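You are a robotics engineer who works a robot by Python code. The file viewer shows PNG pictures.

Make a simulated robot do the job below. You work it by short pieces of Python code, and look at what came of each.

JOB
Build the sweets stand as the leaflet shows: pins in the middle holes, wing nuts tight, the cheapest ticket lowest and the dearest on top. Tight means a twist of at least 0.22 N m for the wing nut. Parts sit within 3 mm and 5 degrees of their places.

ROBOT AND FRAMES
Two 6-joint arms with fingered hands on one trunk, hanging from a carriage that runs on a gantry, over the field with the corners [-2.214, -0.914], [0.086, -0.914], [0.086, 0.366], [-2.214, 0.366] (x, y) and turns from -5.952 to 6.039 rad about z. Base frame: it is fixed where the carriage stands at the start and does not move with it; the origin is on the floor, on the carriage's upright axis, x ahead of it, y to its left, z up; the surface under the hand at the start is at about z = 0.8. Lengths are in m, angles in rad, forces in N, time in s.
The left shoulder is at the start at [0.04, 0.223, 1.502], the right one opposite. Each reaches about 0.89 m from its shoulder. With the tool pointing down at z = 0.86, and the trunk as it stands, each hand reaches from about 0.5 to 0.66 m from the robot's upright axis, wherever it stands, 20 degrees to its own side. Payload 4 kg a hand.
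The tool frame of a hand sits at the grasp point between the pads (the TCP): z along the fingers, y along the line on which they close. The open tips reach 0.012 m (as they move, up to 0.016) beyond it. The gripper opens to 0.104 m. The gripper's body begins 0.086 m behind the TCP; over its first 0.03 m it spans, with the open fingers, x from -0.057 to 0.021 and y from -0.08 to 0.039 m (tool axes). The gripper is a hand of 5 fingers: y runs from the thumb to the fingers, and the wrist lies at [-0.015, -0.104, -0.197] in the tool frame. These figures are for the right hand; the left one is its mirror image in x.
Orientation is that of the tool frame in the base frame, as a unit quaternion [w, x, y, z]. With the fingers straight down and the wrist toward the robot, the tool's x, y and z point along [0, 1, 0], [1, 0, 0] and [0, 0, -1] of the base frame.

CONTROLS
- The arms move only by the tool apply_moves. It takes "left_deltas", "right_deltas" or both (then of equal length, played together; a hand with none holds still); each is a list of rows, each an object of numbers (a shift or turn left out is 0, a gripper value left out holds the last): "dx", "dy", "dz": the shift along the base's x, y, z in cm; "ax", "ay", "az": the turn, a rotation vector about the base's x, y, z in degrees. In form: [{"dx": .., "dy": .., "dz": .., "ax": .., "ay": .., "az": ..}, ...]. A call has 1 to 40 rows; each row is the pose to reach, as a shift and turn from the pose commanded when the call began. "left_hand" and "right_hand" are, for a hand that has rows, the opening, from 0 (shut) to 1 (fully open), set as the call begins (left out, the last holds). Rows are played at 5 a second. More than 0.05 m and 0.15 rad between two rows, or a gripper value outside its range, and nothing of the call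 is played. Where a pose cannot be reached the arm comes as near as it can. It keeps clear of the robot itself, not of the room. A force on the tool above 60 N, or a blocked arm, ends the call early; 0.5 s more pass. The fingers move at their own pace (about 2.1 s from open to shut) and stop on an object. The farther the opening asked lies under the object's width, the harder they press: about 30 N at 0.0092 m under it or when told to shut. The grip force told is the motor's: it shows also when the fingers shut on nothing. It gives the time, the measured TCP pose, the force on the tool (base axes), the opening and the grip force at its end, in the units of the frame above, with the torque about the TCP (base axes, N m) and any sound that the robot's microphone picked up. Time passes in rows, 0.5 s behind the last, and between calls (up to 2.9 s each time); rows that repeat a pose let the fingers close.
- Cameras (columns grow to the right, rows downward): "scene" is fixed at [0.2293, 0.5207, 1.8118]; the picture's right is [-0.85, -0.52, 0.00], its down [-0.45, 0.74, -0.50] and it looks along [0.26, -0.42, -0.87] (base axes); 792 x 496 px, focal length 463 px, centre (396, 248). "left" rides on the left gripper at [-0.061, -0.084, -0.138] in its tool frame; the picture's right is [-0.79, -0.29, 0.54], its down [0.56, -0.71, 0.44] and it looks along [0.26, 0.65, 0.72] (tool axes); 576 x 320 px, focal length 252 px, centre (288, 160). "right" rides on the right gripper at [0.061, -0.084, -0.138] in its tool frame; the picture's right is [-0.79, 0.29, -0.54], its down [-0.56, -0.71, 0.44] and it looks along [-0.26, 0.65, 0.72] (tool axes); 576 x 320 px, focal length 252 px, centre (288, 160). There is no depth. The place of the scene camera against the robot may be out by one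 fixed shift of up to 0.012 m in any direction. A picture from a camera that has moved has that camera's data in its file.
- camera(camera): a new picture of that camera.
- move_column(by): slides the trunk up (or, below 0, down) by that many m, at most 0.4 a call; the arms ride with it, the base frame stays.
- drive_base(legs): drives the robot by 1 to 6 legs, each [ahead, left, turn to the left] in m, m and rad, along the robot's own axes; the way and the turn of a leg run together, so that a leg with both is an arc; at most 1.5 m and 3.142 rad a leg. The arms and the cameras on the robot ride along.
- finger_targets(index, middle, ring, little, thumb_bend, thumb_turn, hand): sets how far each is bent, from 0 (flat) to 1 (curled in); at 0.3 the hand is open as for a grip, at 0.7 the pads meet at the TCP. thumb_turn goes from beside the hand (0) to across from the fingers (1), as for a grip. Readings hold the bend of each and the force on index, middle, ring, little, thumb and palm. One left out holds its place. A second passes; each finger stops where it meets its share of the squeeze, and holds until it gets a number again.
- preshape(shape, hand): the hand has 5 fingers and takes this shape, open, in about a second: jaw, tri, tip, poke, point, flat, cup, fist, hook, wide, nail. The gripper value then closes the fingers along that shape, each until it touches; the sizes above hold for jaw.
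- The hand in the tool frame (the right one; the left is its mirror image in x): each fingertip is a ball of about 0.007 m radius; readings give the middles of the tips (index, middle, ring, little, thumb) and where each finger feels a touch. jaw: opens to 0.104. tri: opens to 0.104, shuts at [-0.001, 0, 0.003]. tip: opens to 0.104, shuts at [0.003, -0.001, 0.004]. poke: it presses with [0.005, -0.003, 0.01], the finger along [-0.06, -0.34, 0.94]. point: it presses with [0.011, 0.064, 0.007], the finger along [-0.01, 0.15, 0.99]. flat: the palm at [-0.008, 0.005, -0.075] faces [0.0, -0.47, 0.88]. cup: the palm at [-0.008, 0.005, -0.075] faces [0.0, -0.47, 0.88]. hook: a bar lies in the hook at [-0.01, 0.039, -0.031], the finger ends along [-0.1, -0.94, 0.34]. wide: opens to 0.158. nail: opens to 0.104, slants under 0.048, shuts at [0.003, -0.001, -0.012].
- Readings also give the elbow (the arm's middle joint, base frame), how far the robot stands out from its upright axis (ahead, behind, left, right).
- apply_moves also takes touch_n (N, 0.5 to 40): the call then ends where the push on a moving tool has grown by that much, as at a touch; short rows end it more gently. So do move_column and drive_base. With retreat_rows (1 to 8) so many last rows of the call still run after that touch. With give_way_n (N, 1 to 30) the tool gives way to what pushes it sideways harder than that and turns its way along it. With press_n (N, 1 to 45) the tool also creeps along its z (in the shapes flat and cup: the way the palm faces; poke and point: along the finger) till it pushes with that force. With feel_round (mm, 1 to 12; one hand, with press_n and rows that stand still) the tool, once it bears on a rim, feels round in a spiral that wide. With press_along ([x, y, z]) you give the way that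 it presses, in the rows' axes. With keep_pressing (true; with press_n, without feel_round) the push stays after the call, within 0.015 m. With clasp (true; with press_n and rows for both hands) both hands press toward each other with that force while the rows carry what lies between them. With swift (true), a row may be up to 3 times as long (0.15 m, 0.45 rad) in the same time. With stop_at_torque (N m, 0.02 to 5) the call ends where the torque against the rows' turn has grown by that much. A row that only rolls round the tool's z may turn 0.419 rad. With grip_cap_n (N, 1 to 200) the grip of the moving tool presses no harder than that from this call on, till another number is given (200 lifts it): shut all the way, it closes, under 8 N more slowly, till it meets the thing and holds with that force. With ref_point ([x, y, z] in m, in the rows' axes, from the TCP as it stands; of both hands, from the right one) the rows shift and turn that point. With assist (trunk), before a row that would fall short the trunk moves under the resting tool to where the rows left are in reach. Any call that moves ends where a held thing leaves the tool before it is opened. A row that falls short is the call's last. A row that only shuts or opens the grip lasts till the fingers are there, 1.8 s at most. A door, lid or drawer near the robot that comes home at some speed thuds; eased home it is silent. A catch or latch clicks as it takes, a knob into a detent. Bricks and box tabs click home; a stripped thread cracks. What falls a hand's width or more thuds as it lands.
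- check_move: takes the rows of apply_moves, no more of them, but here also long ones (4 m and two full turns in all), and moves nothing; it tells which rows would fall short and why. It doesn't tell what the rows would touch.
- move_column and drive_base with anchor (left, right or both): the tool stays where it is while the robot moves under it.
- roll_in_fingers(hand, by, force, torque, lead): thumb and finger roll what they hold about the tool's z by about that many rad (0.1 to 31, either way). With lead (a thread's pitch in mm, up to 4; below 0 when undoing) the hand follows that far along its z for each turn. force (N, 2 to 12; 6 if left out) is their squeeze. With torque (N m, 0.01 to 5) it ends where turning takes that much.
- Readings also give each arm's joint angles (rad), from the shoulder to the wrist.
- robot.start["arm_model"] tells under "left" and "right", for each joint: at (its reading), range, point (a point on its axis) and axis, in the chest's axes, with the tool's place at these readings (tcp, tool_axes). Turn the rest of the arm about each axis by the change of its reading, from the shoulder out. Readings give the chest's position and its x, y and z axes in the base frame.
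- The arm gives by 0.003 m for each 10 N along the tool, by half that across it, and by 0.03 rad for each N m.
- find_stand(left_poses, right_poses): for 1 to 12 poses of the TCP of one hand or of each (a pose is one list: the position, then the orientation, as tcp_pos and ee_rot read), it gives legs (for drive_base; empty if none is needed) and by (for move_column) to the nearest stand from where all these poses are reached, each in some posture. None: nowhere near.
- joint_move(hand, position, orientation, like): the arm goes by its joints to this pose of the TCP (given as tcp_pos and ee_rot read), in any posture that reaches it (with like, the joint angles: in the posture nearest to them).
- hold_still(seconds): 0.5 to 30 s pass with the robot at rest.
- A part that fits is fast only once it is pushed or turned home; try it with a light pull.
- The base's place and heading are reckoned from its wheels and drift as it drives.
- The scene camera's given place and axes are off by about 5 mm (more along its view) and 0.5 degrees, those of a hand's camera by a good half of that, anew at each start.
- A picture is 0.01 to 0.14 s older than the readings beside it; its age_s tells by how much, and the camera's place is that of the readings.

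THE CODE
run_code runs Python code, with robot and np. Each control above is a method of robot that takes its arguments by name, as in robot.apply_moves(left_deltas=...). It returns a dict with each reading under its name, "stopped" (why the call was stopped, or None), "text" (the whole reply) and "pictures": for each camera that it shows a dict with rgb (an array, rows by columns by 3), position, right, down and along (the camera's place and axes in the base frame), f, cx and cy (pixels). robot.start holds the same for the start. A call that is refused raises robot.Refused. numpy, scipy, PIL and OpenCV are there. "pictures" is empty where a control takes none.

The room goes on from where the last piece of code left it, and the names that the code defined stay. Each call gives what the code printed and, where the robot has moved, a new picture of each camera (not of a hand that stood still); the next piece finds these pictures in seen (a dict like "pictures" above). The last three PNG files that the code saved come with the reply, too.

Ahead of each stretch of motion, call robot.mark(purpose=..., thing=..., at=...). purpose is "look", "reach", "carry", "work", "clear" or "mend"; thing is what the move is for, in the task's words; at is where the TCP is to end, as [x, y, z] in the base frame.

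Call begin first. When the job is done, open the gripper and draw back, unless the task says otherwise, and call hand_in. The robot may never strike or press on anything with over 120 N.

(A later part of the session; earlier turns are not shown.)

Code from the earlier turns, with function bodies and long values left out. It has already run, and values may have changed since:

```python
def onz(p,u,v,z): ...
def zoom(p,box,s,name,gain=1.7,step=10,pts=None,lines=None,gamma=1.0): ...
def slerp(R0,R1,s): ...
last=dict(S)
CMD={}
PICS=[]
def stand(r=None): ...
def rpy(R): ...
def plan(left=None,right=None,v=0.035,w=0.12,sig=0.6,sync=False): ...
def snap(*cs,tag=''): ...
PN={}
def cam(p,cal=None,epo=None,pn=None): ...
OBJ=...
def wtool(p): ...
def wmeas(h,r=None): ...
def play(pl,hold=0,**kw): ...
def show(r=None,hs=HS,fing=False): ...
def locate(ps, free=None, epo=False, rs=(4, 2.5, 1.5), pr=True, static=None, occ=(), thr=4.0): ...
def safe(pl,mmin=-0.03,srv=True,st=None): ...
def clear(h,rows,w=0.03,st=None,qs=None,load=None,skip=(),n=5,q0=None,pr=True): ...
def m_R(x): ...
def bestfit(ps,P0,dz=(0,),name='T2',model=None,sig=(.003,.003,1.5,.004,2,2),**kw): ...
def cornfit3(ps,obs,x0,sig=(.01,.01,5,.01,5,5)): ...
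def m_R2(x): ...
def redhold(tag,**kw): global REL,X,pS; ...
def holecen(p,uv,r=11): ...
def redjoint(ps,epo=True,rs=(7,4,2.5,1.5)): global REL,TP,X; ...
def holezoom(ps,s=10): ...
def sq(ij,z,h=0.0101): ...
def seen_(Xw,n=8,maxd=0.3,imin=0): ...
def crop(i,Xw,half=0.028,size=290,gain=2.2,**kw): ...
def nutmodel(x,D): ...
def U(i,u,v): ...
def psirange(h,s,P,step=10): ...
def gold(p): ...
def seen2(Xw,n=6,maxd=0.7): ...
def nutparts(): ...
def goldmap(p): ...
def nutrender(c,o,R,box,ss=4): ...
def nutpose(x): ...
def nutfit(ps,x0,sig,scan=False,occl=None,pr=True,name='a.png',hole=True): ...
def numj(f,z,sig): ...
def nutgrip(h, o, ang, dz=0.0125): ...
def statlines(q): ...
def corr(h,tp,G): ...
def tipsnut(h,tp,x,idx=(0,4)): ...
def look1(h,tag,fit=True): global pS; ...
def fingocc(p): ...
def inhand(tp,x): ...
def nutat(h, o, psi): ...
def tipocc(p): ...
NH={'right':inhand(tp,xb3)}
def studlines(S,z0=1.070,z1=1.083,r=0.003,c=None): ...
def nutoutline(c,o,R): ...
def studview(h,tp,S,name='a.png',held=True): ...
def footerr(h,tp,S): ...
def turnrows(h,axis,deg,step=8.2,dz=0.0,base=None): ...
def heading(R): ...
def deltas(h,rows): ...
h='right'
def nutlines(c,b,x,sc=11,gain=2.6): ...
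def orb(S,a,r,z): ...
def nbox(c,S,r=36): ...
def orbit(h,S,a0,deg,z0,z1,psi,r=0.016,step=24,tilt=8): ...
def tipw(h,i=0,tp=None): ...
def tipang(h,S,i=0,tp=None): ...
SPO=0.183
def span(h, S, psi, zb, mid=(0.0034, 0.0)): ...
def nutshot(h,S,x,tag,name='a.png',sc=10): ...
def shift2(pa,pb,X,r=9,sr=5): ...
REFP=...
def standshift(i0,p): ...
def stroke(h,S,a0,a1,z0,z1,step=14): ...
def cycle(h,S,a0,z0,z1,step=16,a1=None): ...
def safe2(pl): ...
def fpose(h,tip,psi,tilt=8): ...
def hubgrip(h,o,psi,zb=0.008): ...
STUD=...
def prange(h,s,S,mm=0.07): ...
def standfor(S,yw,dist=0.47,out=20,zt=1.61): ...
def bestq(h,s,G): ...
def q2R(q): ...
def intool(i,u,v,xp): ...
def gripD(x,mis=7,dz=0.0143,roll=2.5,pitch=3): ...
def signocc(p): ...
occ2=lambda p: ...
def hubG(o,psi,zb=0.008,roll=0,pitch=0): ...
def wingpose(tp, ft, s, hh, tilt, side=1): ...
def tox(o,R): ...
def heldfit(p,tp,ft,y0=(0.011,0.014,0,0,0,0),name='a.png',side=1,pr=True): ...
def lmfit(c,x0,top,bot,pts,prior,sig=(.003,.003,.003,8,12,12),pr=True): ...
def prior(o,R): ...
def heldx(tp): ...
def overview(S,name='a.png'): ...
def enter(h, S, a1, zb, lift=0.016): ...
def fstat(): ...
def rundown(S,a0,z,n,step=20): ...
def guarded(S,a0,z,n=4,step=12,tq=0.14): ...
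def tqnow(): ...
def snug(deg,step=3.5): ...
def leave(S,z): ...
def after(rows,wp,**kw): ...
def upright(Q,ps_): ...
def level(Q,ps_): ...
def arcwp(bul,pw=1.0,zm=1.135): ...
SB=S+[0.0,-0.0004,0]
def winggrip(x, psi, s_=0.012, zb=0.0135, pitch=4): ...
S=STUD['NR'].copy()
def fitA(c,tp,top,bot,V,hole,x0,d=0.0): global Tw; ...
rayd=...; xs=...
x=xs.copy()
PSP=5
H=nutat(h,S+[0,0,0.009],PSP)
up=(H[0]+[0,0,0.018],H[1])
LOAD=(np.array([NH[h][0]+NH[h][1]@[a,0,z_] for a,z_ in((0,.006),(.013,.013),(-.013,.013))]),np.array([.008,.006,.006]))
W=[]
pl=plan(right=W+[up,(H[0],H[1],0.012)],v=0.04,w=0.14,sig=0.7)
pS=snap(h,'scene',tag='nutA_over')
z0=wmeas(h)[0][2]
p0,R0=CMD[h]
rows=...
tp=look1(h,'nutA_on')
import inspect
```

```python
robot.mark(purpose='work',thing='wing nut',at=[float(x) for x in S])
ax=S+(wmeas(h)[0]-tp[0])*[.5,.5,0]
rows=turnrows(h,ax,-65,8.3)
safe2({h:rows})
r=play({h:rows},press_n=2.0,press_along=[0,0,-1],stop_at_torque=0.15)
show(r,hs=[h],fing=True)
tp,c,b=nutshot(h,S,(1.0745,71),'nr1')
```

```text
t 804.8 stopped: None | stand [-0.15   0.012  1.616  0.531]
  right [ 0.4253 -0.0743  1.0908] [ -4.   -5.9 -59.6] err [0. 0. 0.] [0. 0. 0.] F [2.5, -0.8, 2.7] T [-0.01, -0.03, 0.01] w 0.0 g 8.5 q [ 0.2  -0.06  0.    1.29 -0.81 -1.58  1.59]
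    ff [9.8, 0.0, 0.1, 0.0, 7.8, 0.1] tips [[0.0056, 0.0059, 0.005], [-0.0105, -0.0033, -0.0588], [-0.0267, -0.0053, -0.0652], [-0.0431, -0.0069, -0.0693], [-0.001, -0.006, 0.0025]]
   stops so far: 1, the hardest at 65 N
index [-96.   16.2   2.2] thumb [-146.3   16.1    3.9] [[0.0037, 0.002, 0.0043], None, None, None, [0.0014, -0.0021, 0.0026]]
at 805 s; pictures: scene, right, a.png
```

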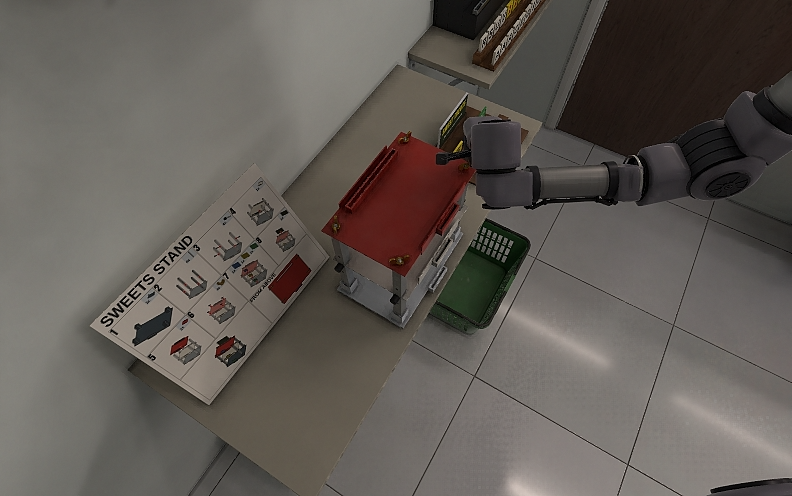

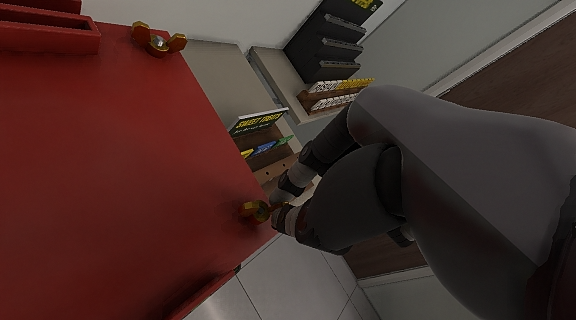

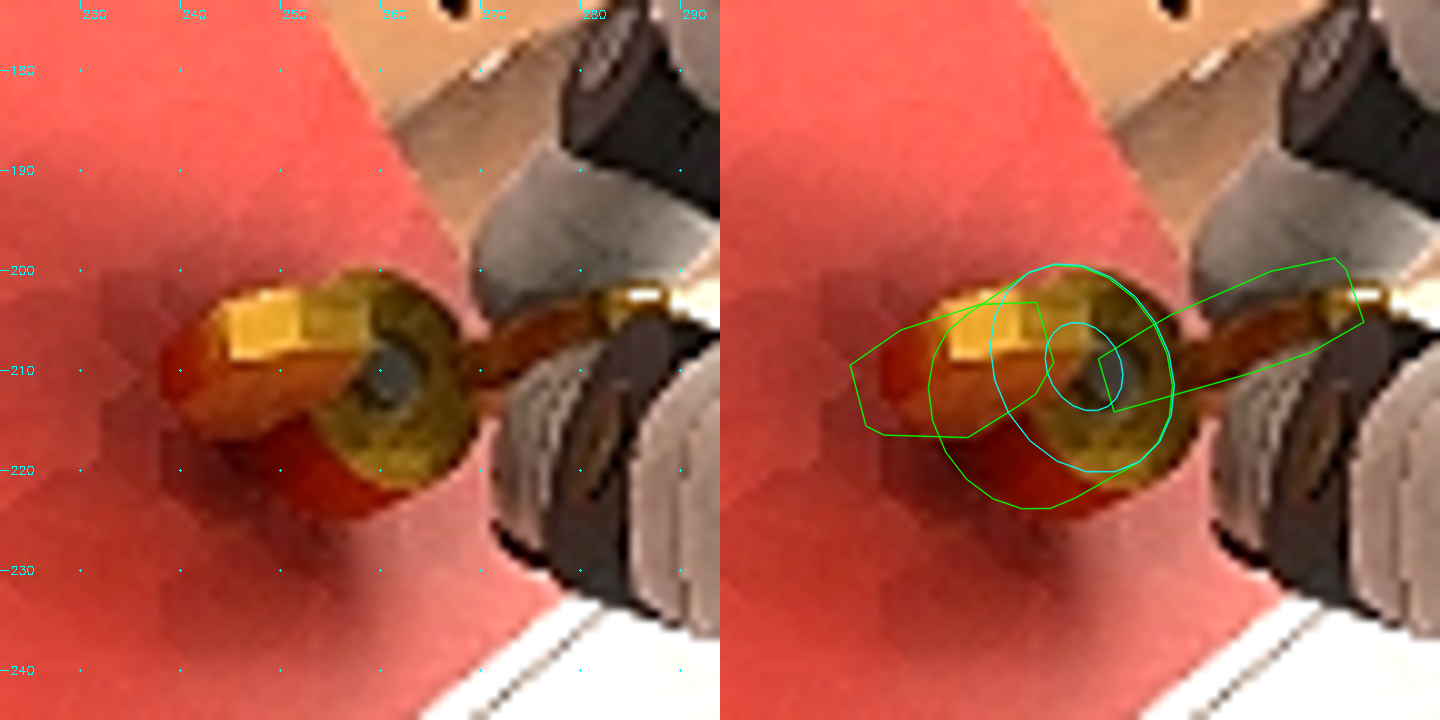

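```python
W=69;z=1.0868
rows=enter(h,S,W+43,z);print(len(rows))
safe2({h:rows})
r=play({h:rows},right_hand=SPO)
show(r,hs=[h],fing=True)
tp,c,b=nutshot(h,S,(1.0745,W),'nr2')
```

```text
15
t 809.3 stopped: None | stand [-0.15   0.013  1.616  0.531]
  right [ 0.4398 -0.059   1.0897] [ -0.2  -0.1 105.2] err [ 1.   1.  -0.8] [ 0.1 -0.2  0.2] F [0.2, -0.7, -0.4] T [0.01, 0.0, -0.03] w 0.0179 g 0.0 q [ 0.26  0.46  0.    1.37  1.08 -1.53 -1.39]
    ff [0.1, 0.0, 0.1, 0.1, 0.0, 0.1] tips [[0.0075, 0.0154, 0.0041], [-0.0101, -0.0039, -0.047], [-0.026, -0.0069, -0.0563], [-0.0423, -0.0093, -0.0631], [-0.0001, -0.0164, 0.0029]]
   stops so far: 1, the hardest at 65 N
index [108.9  15.7   1.4] thumb [-52.8  17.5   2.6] None
at 809 s; pictures: scene, right, a.png
```

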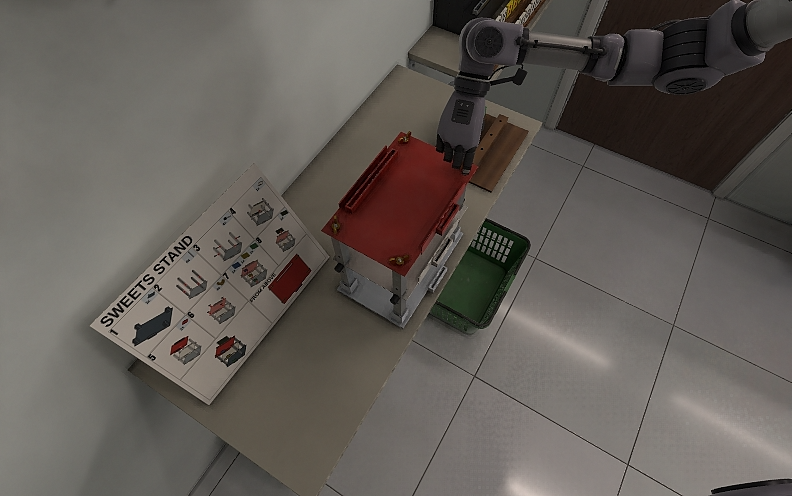

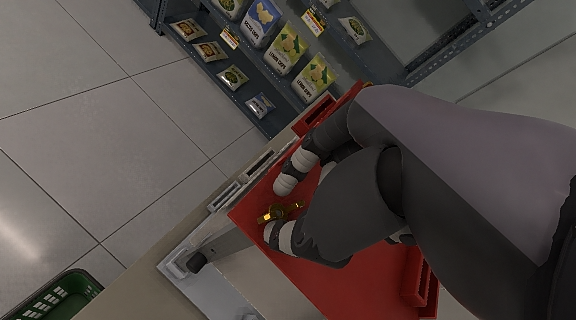

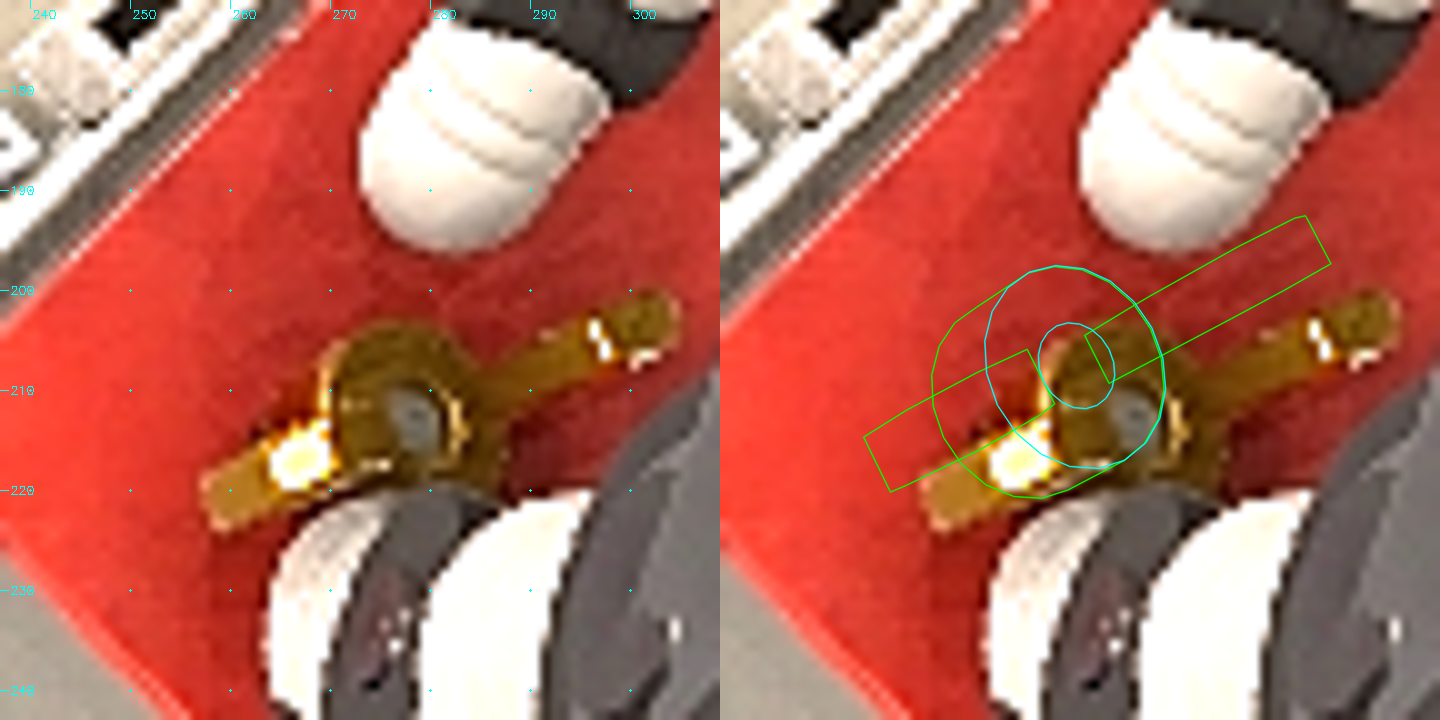

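```python
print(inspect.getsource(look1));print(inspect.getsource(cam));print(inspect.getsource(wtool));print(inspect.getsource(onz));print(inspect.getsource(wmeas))
ks=list(PICS.keys()) if isinstance(PICS,dict) else None
print(ks[-40:] if ks else len(PICS))
print(SB,STUD)
print(onz(c,(278.5,212.5),1.083), tp[0], wmeas(h)[0])
```

```text
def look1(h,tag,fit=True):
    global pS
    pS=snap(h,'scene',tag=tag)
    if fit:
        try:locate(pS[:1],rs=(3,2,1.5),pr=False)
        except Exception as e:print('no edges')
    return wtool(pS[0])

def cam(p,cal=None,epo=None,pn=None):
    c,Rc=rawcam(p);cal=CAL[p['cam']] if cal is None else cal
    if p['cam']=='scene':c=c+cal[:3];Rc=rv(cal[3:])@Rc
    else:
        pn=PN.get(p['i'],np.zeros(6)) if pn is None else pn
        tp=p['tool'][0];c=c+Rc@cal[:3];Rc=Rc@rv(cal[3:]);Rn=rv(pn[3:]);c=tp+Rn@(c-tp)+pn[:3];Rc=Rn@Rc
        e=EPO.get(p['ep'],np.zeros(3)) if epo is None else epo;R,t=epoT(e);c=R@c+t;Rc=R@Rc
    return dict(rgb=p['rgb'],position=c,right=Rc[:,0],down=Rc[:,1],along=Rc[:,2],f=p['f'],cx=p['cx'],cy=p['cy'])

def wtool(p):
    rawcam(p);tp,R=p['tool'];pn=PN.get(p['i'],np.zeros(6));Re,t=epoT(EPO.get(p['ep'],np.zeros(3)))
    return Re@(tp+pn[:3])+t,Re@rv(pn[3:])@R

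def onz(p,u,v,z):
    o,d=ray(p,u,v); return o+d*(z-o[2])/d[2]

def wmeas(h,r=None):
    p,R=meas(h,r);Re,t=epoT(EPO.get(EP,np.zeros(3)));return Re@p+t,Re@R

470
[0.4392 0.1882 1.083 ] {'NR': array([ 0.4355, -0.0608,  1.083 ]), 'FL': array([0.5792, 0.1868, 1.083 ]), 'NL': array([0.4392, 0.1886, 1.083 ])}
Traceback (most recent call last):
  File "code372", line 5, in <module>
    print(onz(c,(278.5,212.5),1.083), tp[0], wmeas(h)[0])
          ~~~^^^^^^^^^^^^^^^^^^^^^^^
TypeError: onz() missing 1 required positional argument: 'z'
at 809 s; pictures: none, as the robot has not moved
```

```python
print(onz(c,278.5,212.5,1.083), tp[0], wmeas(h)[0], PN.get(pS[0]['i']))
for p in PICS[-14:]:
    if p['cam']=='right':
        print(p['i'],p.get('tag'),p['ep'],np.round(PN.get(p['i'],np.zeros(6))*1000,1),wtool(p)[0],np.round(heading(wtool(p)[1]),1))
c0=cam(pS[0],pn=np.zeros(6));print('no PN',onz(c0,278.5,212.5,1.083))
p1=[p for p in PICS if p.get('tag')=='nr1' and p['cam']=='right'][-1]
print(onz(cam(p1),261,210.8,1.083),onz(cam(p1,pn=np.zeros(6)),261,210.8,1.083))
```

```text
[ 0.4407 -0.0606  1.083 ] [ 0.4417 -0.059   1.0885] [ 0.4398 -0.059   1.0897] [ 0.0014 -0.0007 -0.0007 -0.0009 -0.0003 -0.0015]
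456 nutA_down 17 [ 0.  -0.2  0.1 -0.1  0.8  0.9] [ 0.4295 -0.4374  0.8246] -101.2
458 nutA_shut 17 [ 0.  -0.1  0.1 -0.   0.9  1. ] [ 0.4295 -0.4373  0.8245] -101.2
460 nutA_up 17 [-0.   0.2 -0.1  0.4  0.5  1.5] [ 0.4288 -0.4372  1.0512] -101.2
462 nutA_over 17 [ 0.1 -0.  -2.4 -3.2  1.4  0.4] [ 0.4425 -0.0738  1.1085] 5.5
464 nutA_on 17 [-0.3  0.2 -1.7 -2.2  0.5  1.7] [ 0.4427 -0.0743  1.0921] 5.6
466 nr1 17 [-0.1 -0.3 -0.3  0.6  0.3 -0.3] [ 0.4261 -0.0741  1.09  ] -59.7
468 nr2 17 [ 1.4 -0.7 -0.7 -0.9 -0.3 -1.5] [ 0.4417 -0.059   1.0885] 105.1
no PN [ 0.4395 -0.0594  1.083 ]
[ 0.434  -0.0617  1.083 ] [ 0.4341 -0.0616  1.083 ]
at 809 s; pictures: none, as the robot has not moved
```

```python
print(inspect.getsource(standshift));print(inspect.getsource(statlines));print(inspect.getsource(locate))
print(standshift(372,pS[1]))
zoom(c,(150,60,440,320),4,'a.png',step=50,gain=1.8,lines=statlines(c))
```

```text
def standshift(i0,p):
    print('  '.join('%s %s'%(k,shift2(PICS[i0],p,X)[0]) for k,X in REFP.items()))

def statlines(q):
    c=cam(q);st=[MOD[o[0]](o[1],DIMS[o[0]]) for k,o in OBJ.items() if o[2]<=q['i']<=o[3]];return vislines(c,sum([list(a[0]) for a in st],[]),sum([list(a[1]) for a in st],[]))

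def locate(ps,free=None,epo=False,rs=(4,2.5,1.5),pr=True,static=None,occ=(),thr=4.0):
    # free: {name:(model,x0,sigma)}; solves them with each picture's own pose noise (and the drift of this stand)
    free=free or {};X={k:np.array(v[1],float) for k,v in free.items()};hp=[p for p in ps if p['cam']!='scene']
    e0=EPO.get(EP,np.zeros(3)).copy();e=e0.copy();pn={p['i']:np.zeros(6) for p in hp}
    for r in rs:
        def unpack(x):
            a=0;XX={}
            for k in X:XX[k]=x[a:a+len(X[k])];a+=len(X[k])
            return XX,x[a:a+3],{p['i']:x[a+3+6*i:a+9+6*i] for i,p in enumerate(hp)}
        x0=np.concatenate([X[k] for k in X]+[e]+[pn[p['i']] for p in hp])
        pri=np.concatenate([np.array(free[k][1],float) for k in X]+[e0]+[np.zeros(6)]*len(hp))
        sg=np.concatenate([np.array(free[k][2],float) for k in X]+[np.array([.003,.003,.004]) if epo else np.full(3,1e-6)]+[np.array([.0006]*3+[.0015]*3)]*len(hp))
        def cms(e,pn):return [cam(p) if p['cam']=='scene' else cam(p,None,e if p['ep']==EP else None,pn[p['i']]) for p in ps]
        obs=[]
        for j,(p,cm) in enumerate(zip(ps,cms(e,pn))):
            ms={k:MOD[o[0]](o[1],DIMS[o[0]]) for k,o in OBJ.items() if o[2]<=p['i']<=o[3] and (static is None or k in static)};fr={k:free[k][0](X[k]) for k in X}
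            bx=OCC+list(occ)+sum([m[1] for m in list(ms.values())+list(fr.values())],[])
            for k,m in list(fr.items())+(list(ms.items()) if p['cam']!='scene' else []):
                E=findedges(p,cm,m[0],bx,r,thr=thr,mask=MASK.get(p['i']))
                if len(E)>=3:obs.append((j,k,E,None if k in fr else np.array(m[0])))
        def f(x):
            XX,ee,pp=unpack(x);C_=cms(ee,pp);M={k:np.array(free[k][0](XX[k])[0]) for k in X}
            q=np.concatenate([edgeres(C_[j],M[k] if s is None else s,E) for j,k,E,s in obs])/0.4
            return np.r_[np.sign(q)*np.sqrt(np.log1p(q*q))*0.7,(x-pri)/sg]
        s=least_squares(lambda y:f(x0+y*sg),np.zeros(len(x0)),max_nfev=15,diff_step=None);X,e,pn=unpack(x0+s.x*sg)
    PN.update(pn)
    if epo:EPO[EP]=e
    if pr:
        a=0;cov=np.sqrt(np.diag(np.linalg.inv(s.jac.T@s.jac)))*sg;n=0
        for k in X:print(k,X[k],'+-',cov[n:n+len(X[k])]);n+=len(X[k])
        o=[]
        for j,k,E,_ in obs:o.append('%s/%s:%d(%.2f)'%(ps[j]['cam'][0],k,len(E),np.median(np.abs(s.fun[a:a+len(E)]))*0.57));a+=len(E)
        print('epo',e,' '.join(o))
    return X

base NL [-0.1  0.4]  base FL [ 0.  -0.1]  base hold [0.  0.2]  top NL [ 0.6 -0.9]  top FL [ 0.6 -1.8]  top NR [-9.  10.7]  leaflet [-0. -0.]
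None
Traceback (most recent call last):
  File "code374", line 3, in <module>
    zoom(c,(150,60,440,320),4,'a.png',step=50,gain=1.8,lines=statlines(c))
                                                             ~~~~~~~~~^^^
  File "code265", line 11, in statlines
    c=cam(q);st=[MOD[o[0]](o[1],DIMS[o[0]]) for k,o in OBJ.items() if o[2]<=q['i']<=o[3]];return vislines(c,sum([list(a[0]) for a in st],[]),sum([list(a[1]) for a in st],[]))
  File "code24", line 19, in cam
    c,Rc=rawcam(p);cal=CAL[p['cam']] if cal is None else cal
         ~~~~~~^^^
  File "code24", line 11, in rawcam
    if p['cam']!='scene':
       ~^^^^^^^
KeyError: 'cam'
at 809 s; pictures: none, as the robot has not moved
```

```python
PN[pS[0]['i']]=np.zeros(6)
c=cam(pS[0])
zoom(c,(130,60,450,320),4,'a.png',step=50,gain=1.8,lines=statlines(pS[0]))
print(OBJ.keys())
```

```text
dict_keys(['B0', 'B1', 'P1', 'P2', 'P3', 'P4', 'T', 'SH', 'TR', 'B2', 'B', 'P4b', 'S11', 'S1-1', 'S-1-1', 'S-11', 'T1', 'T2', 'SHs', 'TT'])
at 809 s; pictures: a.png
```

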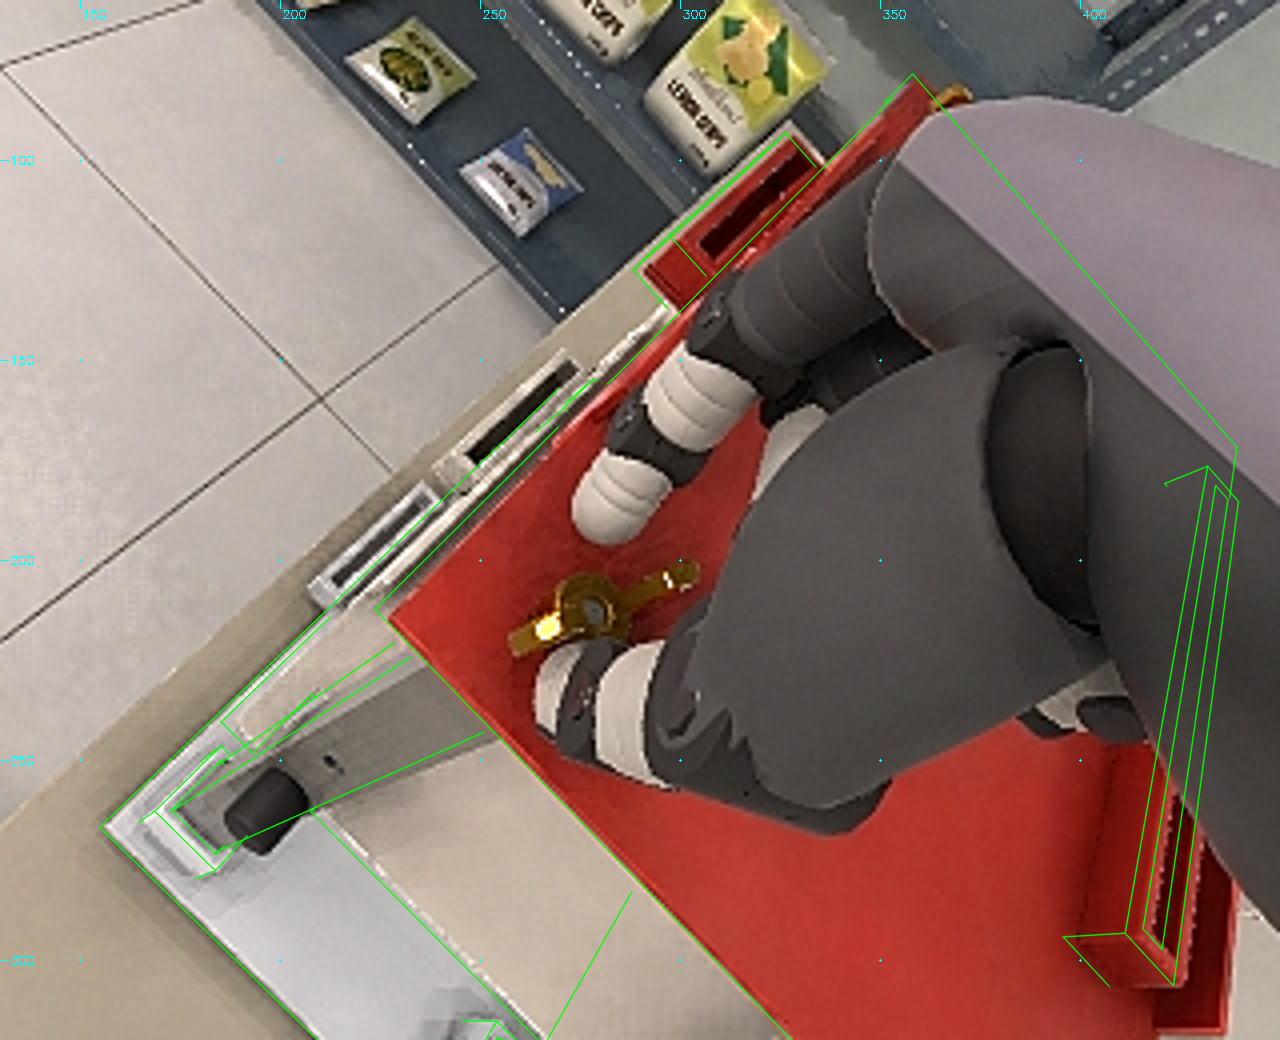

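```python
print(REFP)
for p in PICS[372:]:
    if p['cam']=='scene' and (p['i']>440 or p['i']%6<2):
        print(p['i'],p.get('tag'),end=': ');standshift(372,p)
```

```text
{'base NL': array([0.425, 0.2  , 0.82 ]), 'base FL': array([0.585, 0.205, 0.82 ]), 'base hold': array([0.402, 0.03 , 0.825]), 'top NL': array([0.435, 0.195, 1.073]), 'top FL': array([0.585, 0.195, 1.073]), 'top NR': array([ 0.432, -0.066,  1.073]), 'leaflet': array([0.7 , 0.2 , 0.86])}
372 nutB_free: base NL [ 0. -0.]  base FL [ 0. -0.]  base hold [ 0. -0.]  top NL [ 0. -0.]  top FL [ 0. -0.]  top NR [ 0. -0.]  leaflet [ 0. -0.]
378 nutB_span0: base NL [ 0.  -0.1]  base FL [0.1 0. ]  base hold [-0.1  0.3]  top NL [-0.1  0.4]  top FL [-0.6  0.9]  top NR [-0.4  0.2]  leaflet [0. 0.]
384 nutB_s3: base NL [0. 0.]  base FL [ 0. -0.]  base hold [-0.1  0.1]  top NL [ 0.2 -0.3]  top FL [ 0.2 -0.1]  top NR [ 0.3 -0.9]  leaflet [ 0. -0.]
391 nutD_hov: base NL [0.  0.3]  base FL [ 0.2 -0.1]  base hold [-0.2  1. ]  top NL [ 0.6 -0.3]  top FL [ 1.  -0.8]  top NR [ 0.9 -1.8]  leaflet [ 0. -0.]
397 nutD_hov2: base NL [-0.2  0.1]  base FL [ 0.3 -0.1]  base hold [-0.1  1. ]  top NL [ 0.6 -0.3]  top FL [ 1.1 -0.8]  top NR [ 0.1 -0.9]  leaflet [-0. -0.]
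403 nutD_up: base NL [-0.  -0.3]  base FL [ 0.2 -0.1]  base hold [-0.2  1. ]  top NL [ 0.6 -0.2]  top FL [ 0.9 -0.4]  top NR [ 0.7 -1.5]  leaflet [-0. -0.]
409 nutD_over2: base NL [-0.  -0.1]  base FL [ 0.2 -0.2]  base hold [-0.2  0.4]  top NL [ 0.4 -0.4]  top FL [ 1.3 -0.6]  top NR [ 0.3 -0.9]  leaflet [-0.1 -0. ]
415 nutD_on2: base NL [ 0.  -0.1]  base FL [ 0.2 -0.2]  base hold [-0.1  0.2]  top NL [ 0.4 -0.1]  top FL [-0.1 -1.3]  top NR [ 0.4 -0.8]  leaflet [-0.1 -0. ]
421 nutD_s1: base NL [-0.1 -0. ]  base FL [-0.2  0.3]  base hold [-0.1  0.2]  top NL [-0.1  0.2]  top FL [-35.9 -14.7]  top NR [ 1.6 -2.8]  leaflet [ 0. -0.]
427 nutC_high: base NL [-0.1  0. ]  base FL [ 0.3 -0. ]  base hold [-0.2  0.3]  top NL [0.4 0. ]  top FL [ 1.3 -0.5]  top NR [-0.  -0.5]  leaflet [-0. -0.]
433 nutC_shut: base NL [0.  0.3]  base FL [0.4 0. ]  base hold [-0.2  0.3]  top NL [ 0.5 -0.1]  top FL [ 1.4 -1. ]  top NR [ 0.  -0.7]  leaflet [-0.1  0. ]
439 nutC_over2: base NL [0.  0.1]  base FL [0.3 0. ]  base hold [-0.1  0.2]  top NL [ 1.  -0.6]  top FL [ 1.3 -0.8]  top NR [ 0.1 -0.9]  leaflet [-0. -0.]
441 nutC_on: base NL [-0.1 -0. ]  base FL [0.3 0. ]  base hold [-0.1  0.3]  top NL [ 0.7 -0.7]  top FL [ 1.2 -0.8]  top NR [ 0.1 -0.9]  leaflet [-0.1 -0. ]
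443 nutC_t1: base NL [-0.   0.2]  base FL [ 0.3 -0. ]  base hold [-0.1  0.2]  top NL [-0.5 -0.3]  top FL [ 1.2 -0.9]  top NR [14.2  2.4]  leaflet [-0.1  0. ]
445 nutC_s0: base NL [0.2 1.1]  base FL [0.3 0. ]  base hold [  0.4 -16.8]  top NL [ 4.3 10.2]  top FL [ 1.4 -0.9]  top NR [ 0.3 -0.9]  leaflet [-0. -0.]
447 nutC_s2: base NL [-0.1 -0. ]  base FL [ 0.2 -0.1]  base hold [-0.1  0.4]  top NL [-0.6  0. ]  top FL [ 0.4 -1.5]  top NR [ 6.9 13. ]  leaflet [-0.1 -0. ]
449 nutC_tight: base NL [-0.1  0.1]  base FL [0.3 0. ]  base hold [-0.1  0.4]  top NL [ 0.2 -0.8]  top FL [ 0.4 -1.5]  top NR [-19.5  12.1]  leaflet [-0.1 -0. ]
451 atNR: base NL [-0.2  0.2]  base FL [ 0.3 -0. ]  base hold [-0.2  0.4]  top NL [ 0.4 -0.7]  top FL [ 1.1 -0.8]  top NR [ 0.2 -1.1]  leaflet [-0. -0.]
453 nutA_high: base NL [-0.3  0.4]  base FL [0.3 0. ]  base hold [-0.2  0.4]  top NL [ 0.4 -0.7]  top FL [ 1.3 -0.5]  top NR [ 0.1 -0.9]  leaflet [-0.1  0. ]
455 nutA_hov: base NL [ 0.3 -0. ]  base FL [ 0.3 -0. ]  base hold [-0.1  0.3]  top NL [ 0.7 -0.7]  top FL [ 1.2 -0.6]  top NR [ 0.8 -1.8]  leaflet [0. 0.]
457 nutA_down: base NL [0.2 0.3]  base FL [ 0.3 -0. ]  base hold [-0.1  0.4]  top NL [ 0.6 -0.7]  top FL [ 1.2 -0.6]  top NR [ 0.8 -1.8]  leaflet [-0.  0.]
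459 nutA_shut: base NL [0.2 0.3]  base FL [ 0.3 -0. ]  base hold [-0.1  0.4]  top NL [ 0.6 -0.7]  top FL [ 1.2 -0.6]  top NR [ 0.7 -1.7]  leaflet [-0.  0.]
461 nutA_up: base NL [-0.2  0.5]  base FL [0.2 0. ]  base hold [-0.2  0.4]  top NL [ 0.4 -0.6]  top FL [ 1.2 -0.5]  top NR [ 0.  -0.9]  leaflet [-0.1  0. ]
463 nutA_over: base NL [-0.1  0.3]  base FL [ 0.2 -0.1]  base hold [-0.1  0.4]  top NL [ 0.4 -0.7]  top FL [ 1.2 -0.8]  top NR [-2.1  3.8]  leaflet [-0. -0.]
465 nutA_on: base NL [-0.2  0.2]  base FL [-0.1  0. ]  base hold [-0.1  0.5]  top NL [ 0.4 -0.7]  top FL [ 0.4 -1.4]  top NR [ -5.6 -13.6]  leaflet [-0. -0.]
467 nr1: base NL [-0.1  0.3]  base FL [ 0.2 -0. ]  base hold [-0.1  0.3]  top NL [ 0.4 -0.7]  top FL [ 0.4 -1.3]  top NR [ -0.9 -10.8]  leaflet [-0. -0.]
469 nr2: base NL [-0.1  0.4]  base FL [ 0.  -0.1]  base hold [0.  0.2]  top NL [ 0.6 -0.9]  top FL [ 0.6 -1.8]  top NR [-9.  10.7]  leaflet [-0. -0.]
at 809 s; pictures: none, as the robot has not moved
```

```python
SB=np.array([0.4372,-0.0605,1.083]);A0=-88
a0=heading(CMD[h][1]);n=11
rows=[span(h,S+(SB-S)*min(1,k/3),a0+(A0-a0)*k/n,z-0.0005*k/n) for k in range(1,n+1)];z-=0.0005
safe2({h:rows})
r=play({h:rows},stop_at_torque=0.13)
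show(r,hs=[h],fing=True)
tp,c,b=nutshot(h,SB,(1.0742,A0-23),'nr3');print(tp[0],PN.get(pS[0]['i']))
```

```text
t 812.0 stopped: None | stand [-0.15   0.013  1.616  0.531]
  right [ 0.4355 -0.0596  1.089 ] [ -0.1  -0.2 -88.1] err [ 1.7  1.  -1. ] [-0.2  0.1 -0.1] F [0.1, 0.2, -0.7] T [0.0, -0.01, 0.02] w 0.0158 g 0.1 q [ 0.37 -0.03  0.    1.12 -0.6  -1.8   2.03]
    ff [1.1, 0.0, 0.0, 0.1, 1.3, 0.0] tips [[0.0075, 0.0154, 0.0041], [-0.0101, -0.0039, -0.047], [-0.026, -0.0069, -0.0563], [-0.0423, -0.0093, -0.0631], [0.0011, -0.0168, 0.0042]]
   stops so far: 1, the hardest at 65 N
index [-64.   13.6   1. ] thumb [94.7 19.7  0.8] [[0.0015, 0.0137, 0.0037], None, None, None, [0.0078, -0.0153, 0.0035]]
[ 0.4351 -0.0576  1.088 ] [ 0.0001  0.0013 -0.0012 -0.0006 -0.0007  0.0033]
at 812 s; pictures: scene, right, a.png
```

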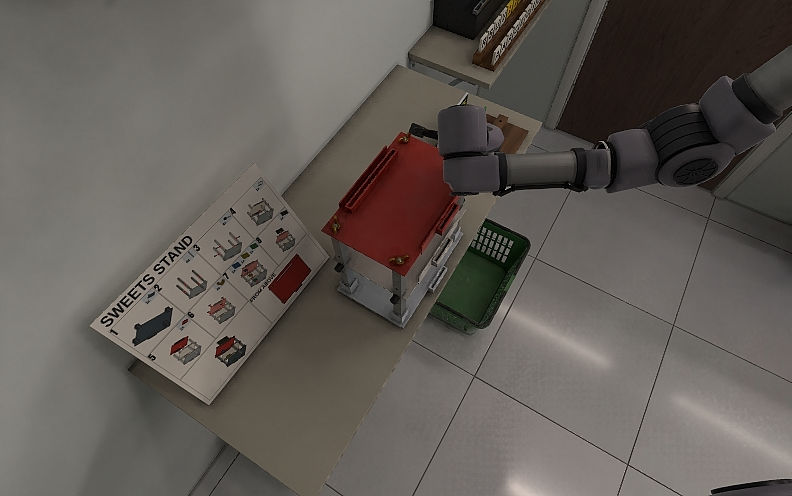

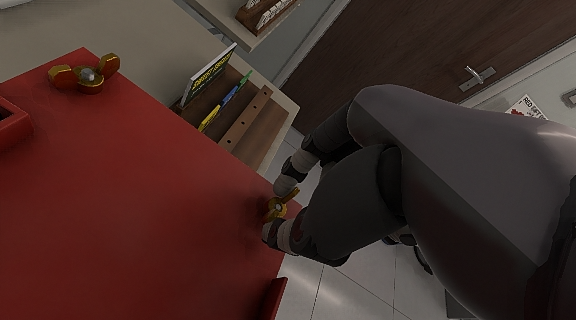

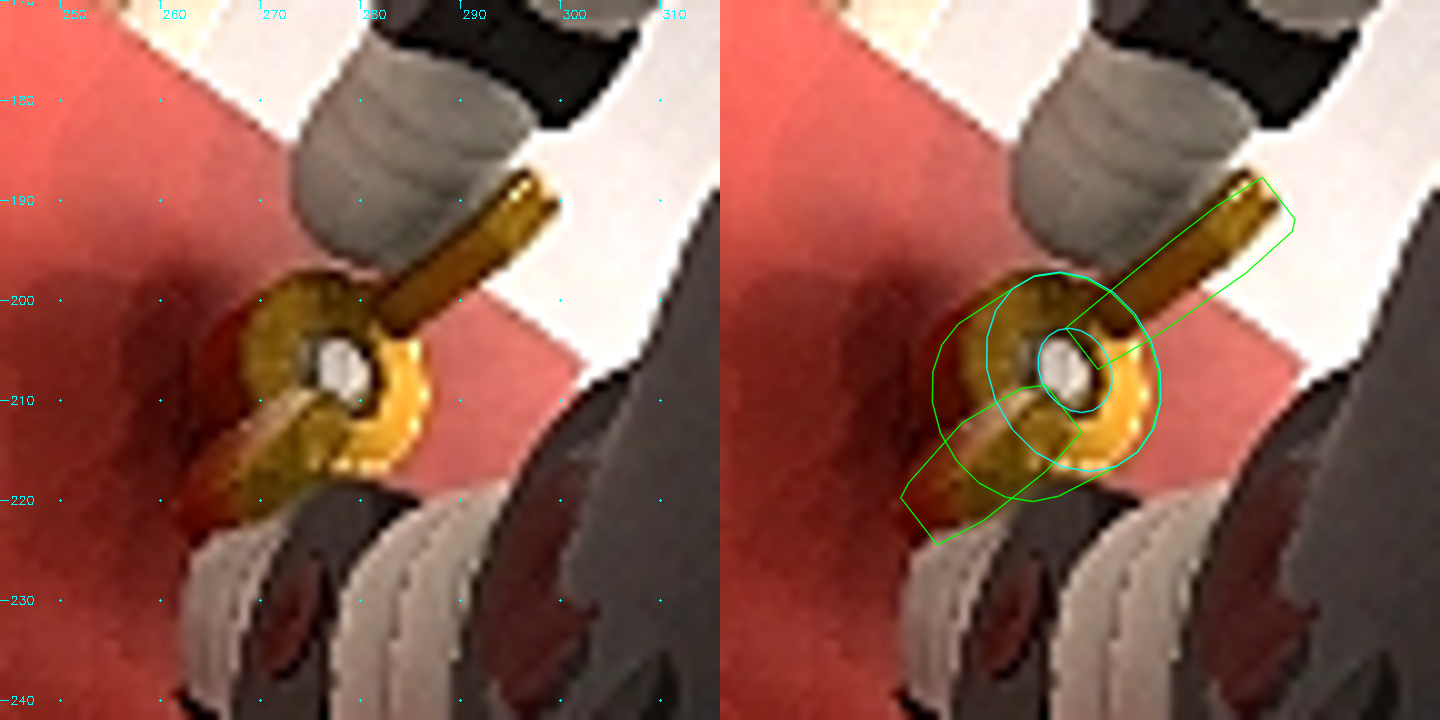

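```python
z=rundown(SB,A0,z,6)
show(hs=[h],fing=True)
tp,c,b=nutshot(h,SB,(1.0708,A0-23),'nr4');print(z)
```

```text
0 817.3 None ff 3.1 1.9 Tz 0.04 w 0.0158
t 817.3 stopped: None | stand [-0.15   0.012  1.616  0.531]
  right [ 0.4351 -0.0602  1.0884] [  0.    0.1 -87.7] err [ 1.3  0.4 -1.1] [0.1 0.  0.3] F [0.3, -0.6, 0.9] T [-0.02, 0.02, 0.04] w 0.0158 g 2.6 q [ 0.36 -0.03  0.    1.13 -0.6  -1.8   2.03]
    ff [3.1, 0.1, 0.0, 0.1, 1.9, 0.1] tips [[0.0071, 0.0135, 0.0021], [-0.01, -0.0036, -0.0546], [-0.0264, -0.0056, -0.0624], [-0.0416, -0.0089, -0.0666], [-0.0007, -0.011, 0.0018]]
   stops so far: 1, the hardest at 65 N
index [-67.6  14.    2.7] thumb [107.3  11.7   3.1] [[0.0036, 0.0094, 0.0036], None, None, None, [0.0047, -0.0088, 0.002]]
1.0858
at 817 s; pictures: scene, a.png
```

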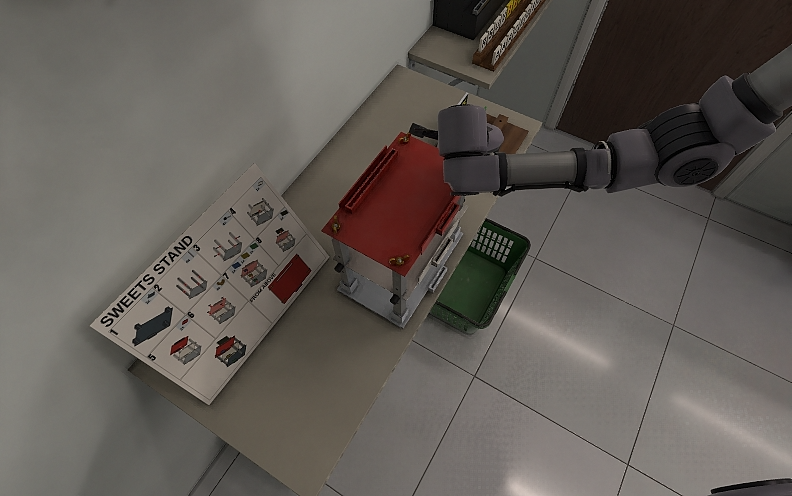

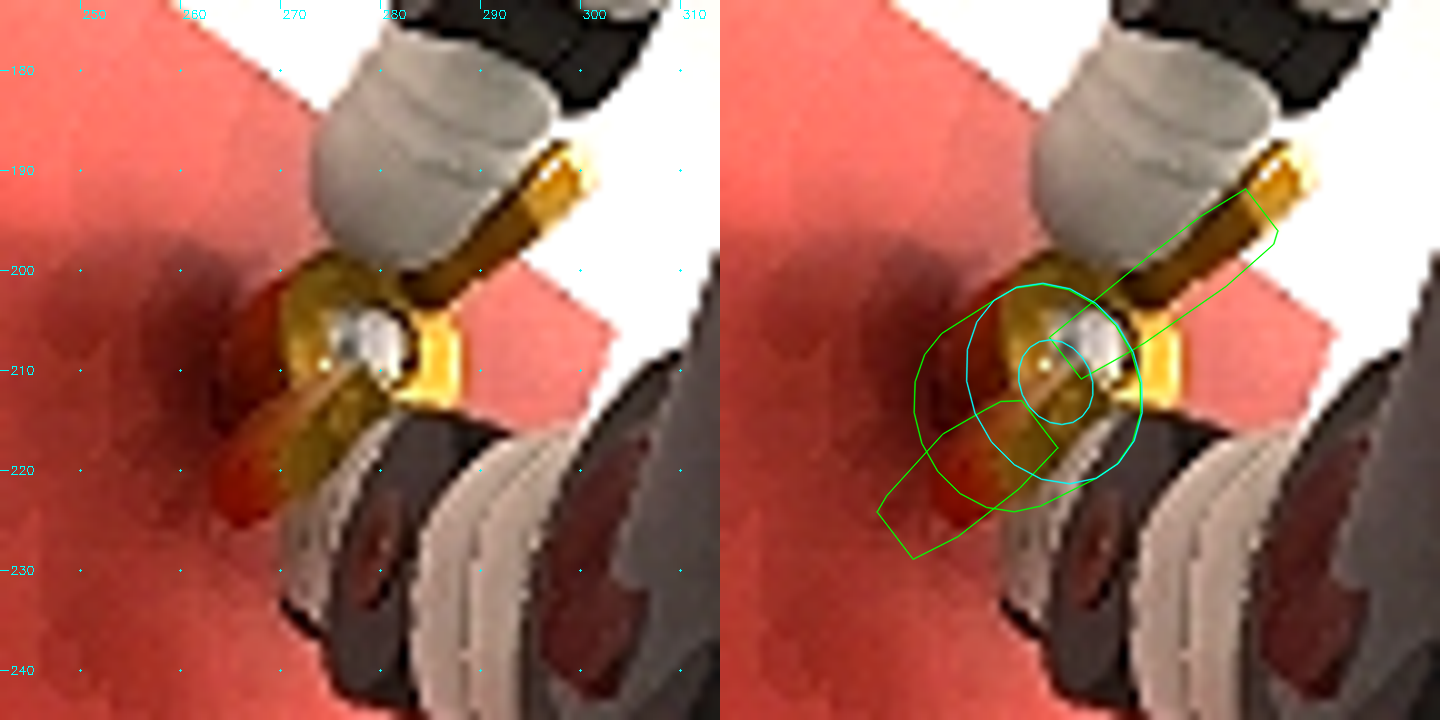

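```python
def rundown(S,a0,z,n,step=20):
    for k in range(n):
        z1=max(z-0.0005,1.0828);rows=cycle(h,S,a0,z,z1,step);z=z1
        if k==0:safe2({h:rows})
        r=play({h:rows},stop_at_torque=0.13,**{h+'_hand':SPO});print(k,r['t'],r['stopped'],fstat(),r[h+'_bend'],r[h+'_fingertips'][0],r[h+'_fingertips'][4])
        if r['stopped'] or max(last[h+'_finger forces'])>3:break
    return z
z=rundown(SB,A0,z,1)
show(hs=[h],fing=True)
tp,c,b=nutshot(h,SB,(1.073,A0-23),'nr5');print(z)
```

```text
0 822.6 None ff 0.8 1.5 Tz 0.01 w 0.0227 [0.64, 0.93, 0.95, 0.96, 0.61, 1.0] [0.0075, 0.015, 0.0041] [0.0, -0.019, 0.0014]
t 822.6 stopped: None | stand [-0.15   0.013  1.616  0.531]
  right [ 0.4345 -0.0599  1.0882] [ -0.3  -0.2 -87.7] err [ 0.7  0.7 -0.8] [-0.2  0.3  0.3] F [-0.1, -0.1, 0.8] T [-0.01, 0.05, 0.01] w 0.0227 g 0.0 q [ 0.37 -0.03  0.    1.12 -0.6  -1.8   2.03]
    ff [0.8, 0.0, 0.0, 0.1, 1.5, 0.0] tips [[0.0075, 0.015, 0.0041], [-0.0095, -0.004, -0.0469], [-0.0264, -0.0069, -0.0546], [-0.0423, -0.0102, -0.0617], [0.0, -0.019, 0.0014]]
   stops so far: 1, the hardest at 65 N
index [-62.6  13.5  -0.6] thumb [96.9 21.8  2. ] [[0.0012, 0.0134, 0.0036], None, None, None, [0.007, -0.0158, 0.0021]]
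1.0853000000000002
at 823 s; pictures: scene, right, a.png
```

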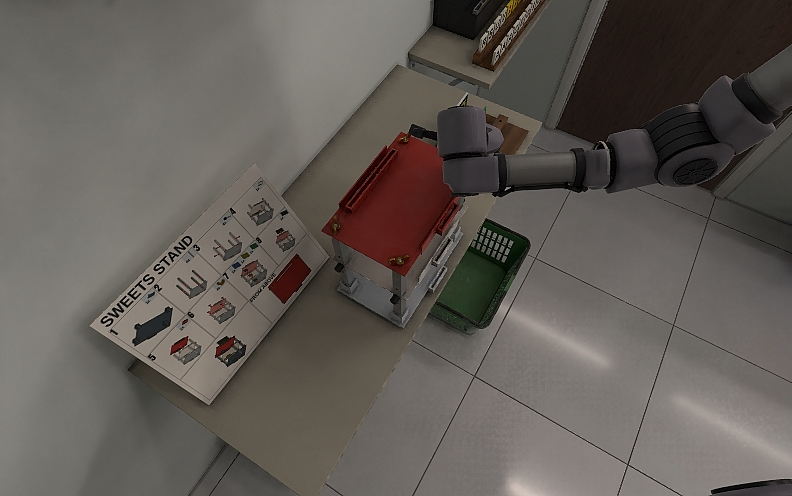

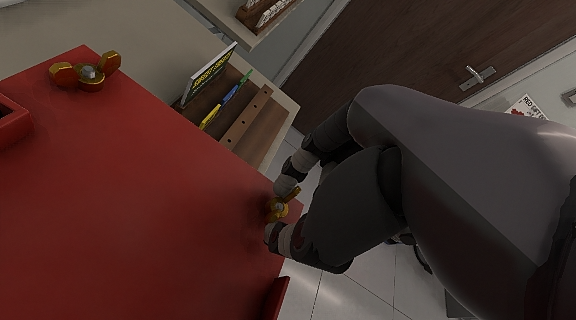

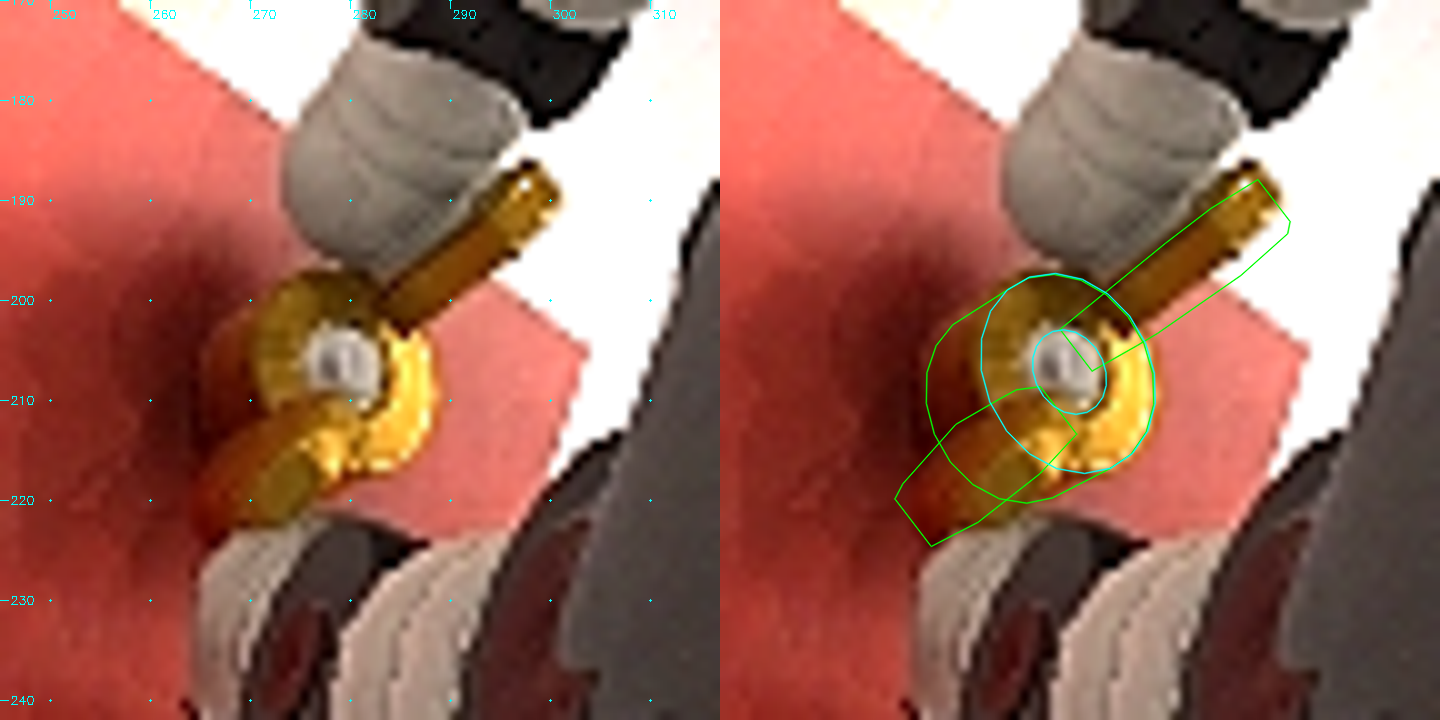

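```python
z=rundown(SB,A0,z,4)
show(hs=[h],fing=True)
tp,c,b=nutshot(h,SB,(1.0708,A0-23),'nr6');print(z)
```

```text
0 828.0 None ff 0.4 1.7 Tz -0.01 w 0.0198 [0.63, 0.93, 0.95, 0.96, 0.62, 1.0] [0.007, 0.0159, 0.0038] [-0.0005, -0.0166, 0.0031]
1 833.3 None ff 0.7 0.8 Tz 0.06 w 0.0174 [0.63, 0.93, 0.95, 0.96, 0.64, 1.0] [0.007, 0.0159, 0.0038] [0.0007, -0.0179, 0.0043]
2 838.6 None ff 1.8 0.9 Tz 0.05 w 0.0181 [0.63, 0.93, 0.95, 0.96, 0.63, 1.0] [0.007, 0.0159, 0.0038] [0.0, -0.018, 0.0032]
3 843.8 None ff 0.5 1.8 Tz 0.03 w 0.0184 [0.63, 0.93, 0.95, 0.96, 0.62, 1.0] [0.007, 0.0159, 0.0038] [0.0008, -0.0177, 0.003]
t 843.8 stopped: None | stand [-0.15   0.012  1.616  0.531]
  right [ 0.4352 -0.0601  1.0855] [  0.2  -0.  -88.1] err [ 1.4  0.5 -1.5] [ 0.  -0.2 -0.1] F [-1.0, 0.9, -0.2] T [0.03, 0.02, 0.03] w 0.0184 g 0.2 q [ 0.37 -0.03  0.    1.11 -0.6  -1.79  2.04]
    ff [0.5, 0.1, 0.0, 0.0, 1.8, 0.0] tips [[0.007, 0.0159, 0.0038], [-0.0095, -0.004, -0.0469], [-0.0264, -0.0069, -0.0546], [-0.0423, -0.0102, -0.0617], [0.0008, -0.0177, 0.003]]
   stops so far: 1, the hardest at 65 N
index [-69.7  14.8  -3.1] thumb [96.3 19.6 -2.4] [[0.0009, 0.0137, 0.0044], None, None, None, [0.0065, -0.0155, 0.003]]
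1.0833000000000004
at 844 s; pictures: scene, right, a.png
```

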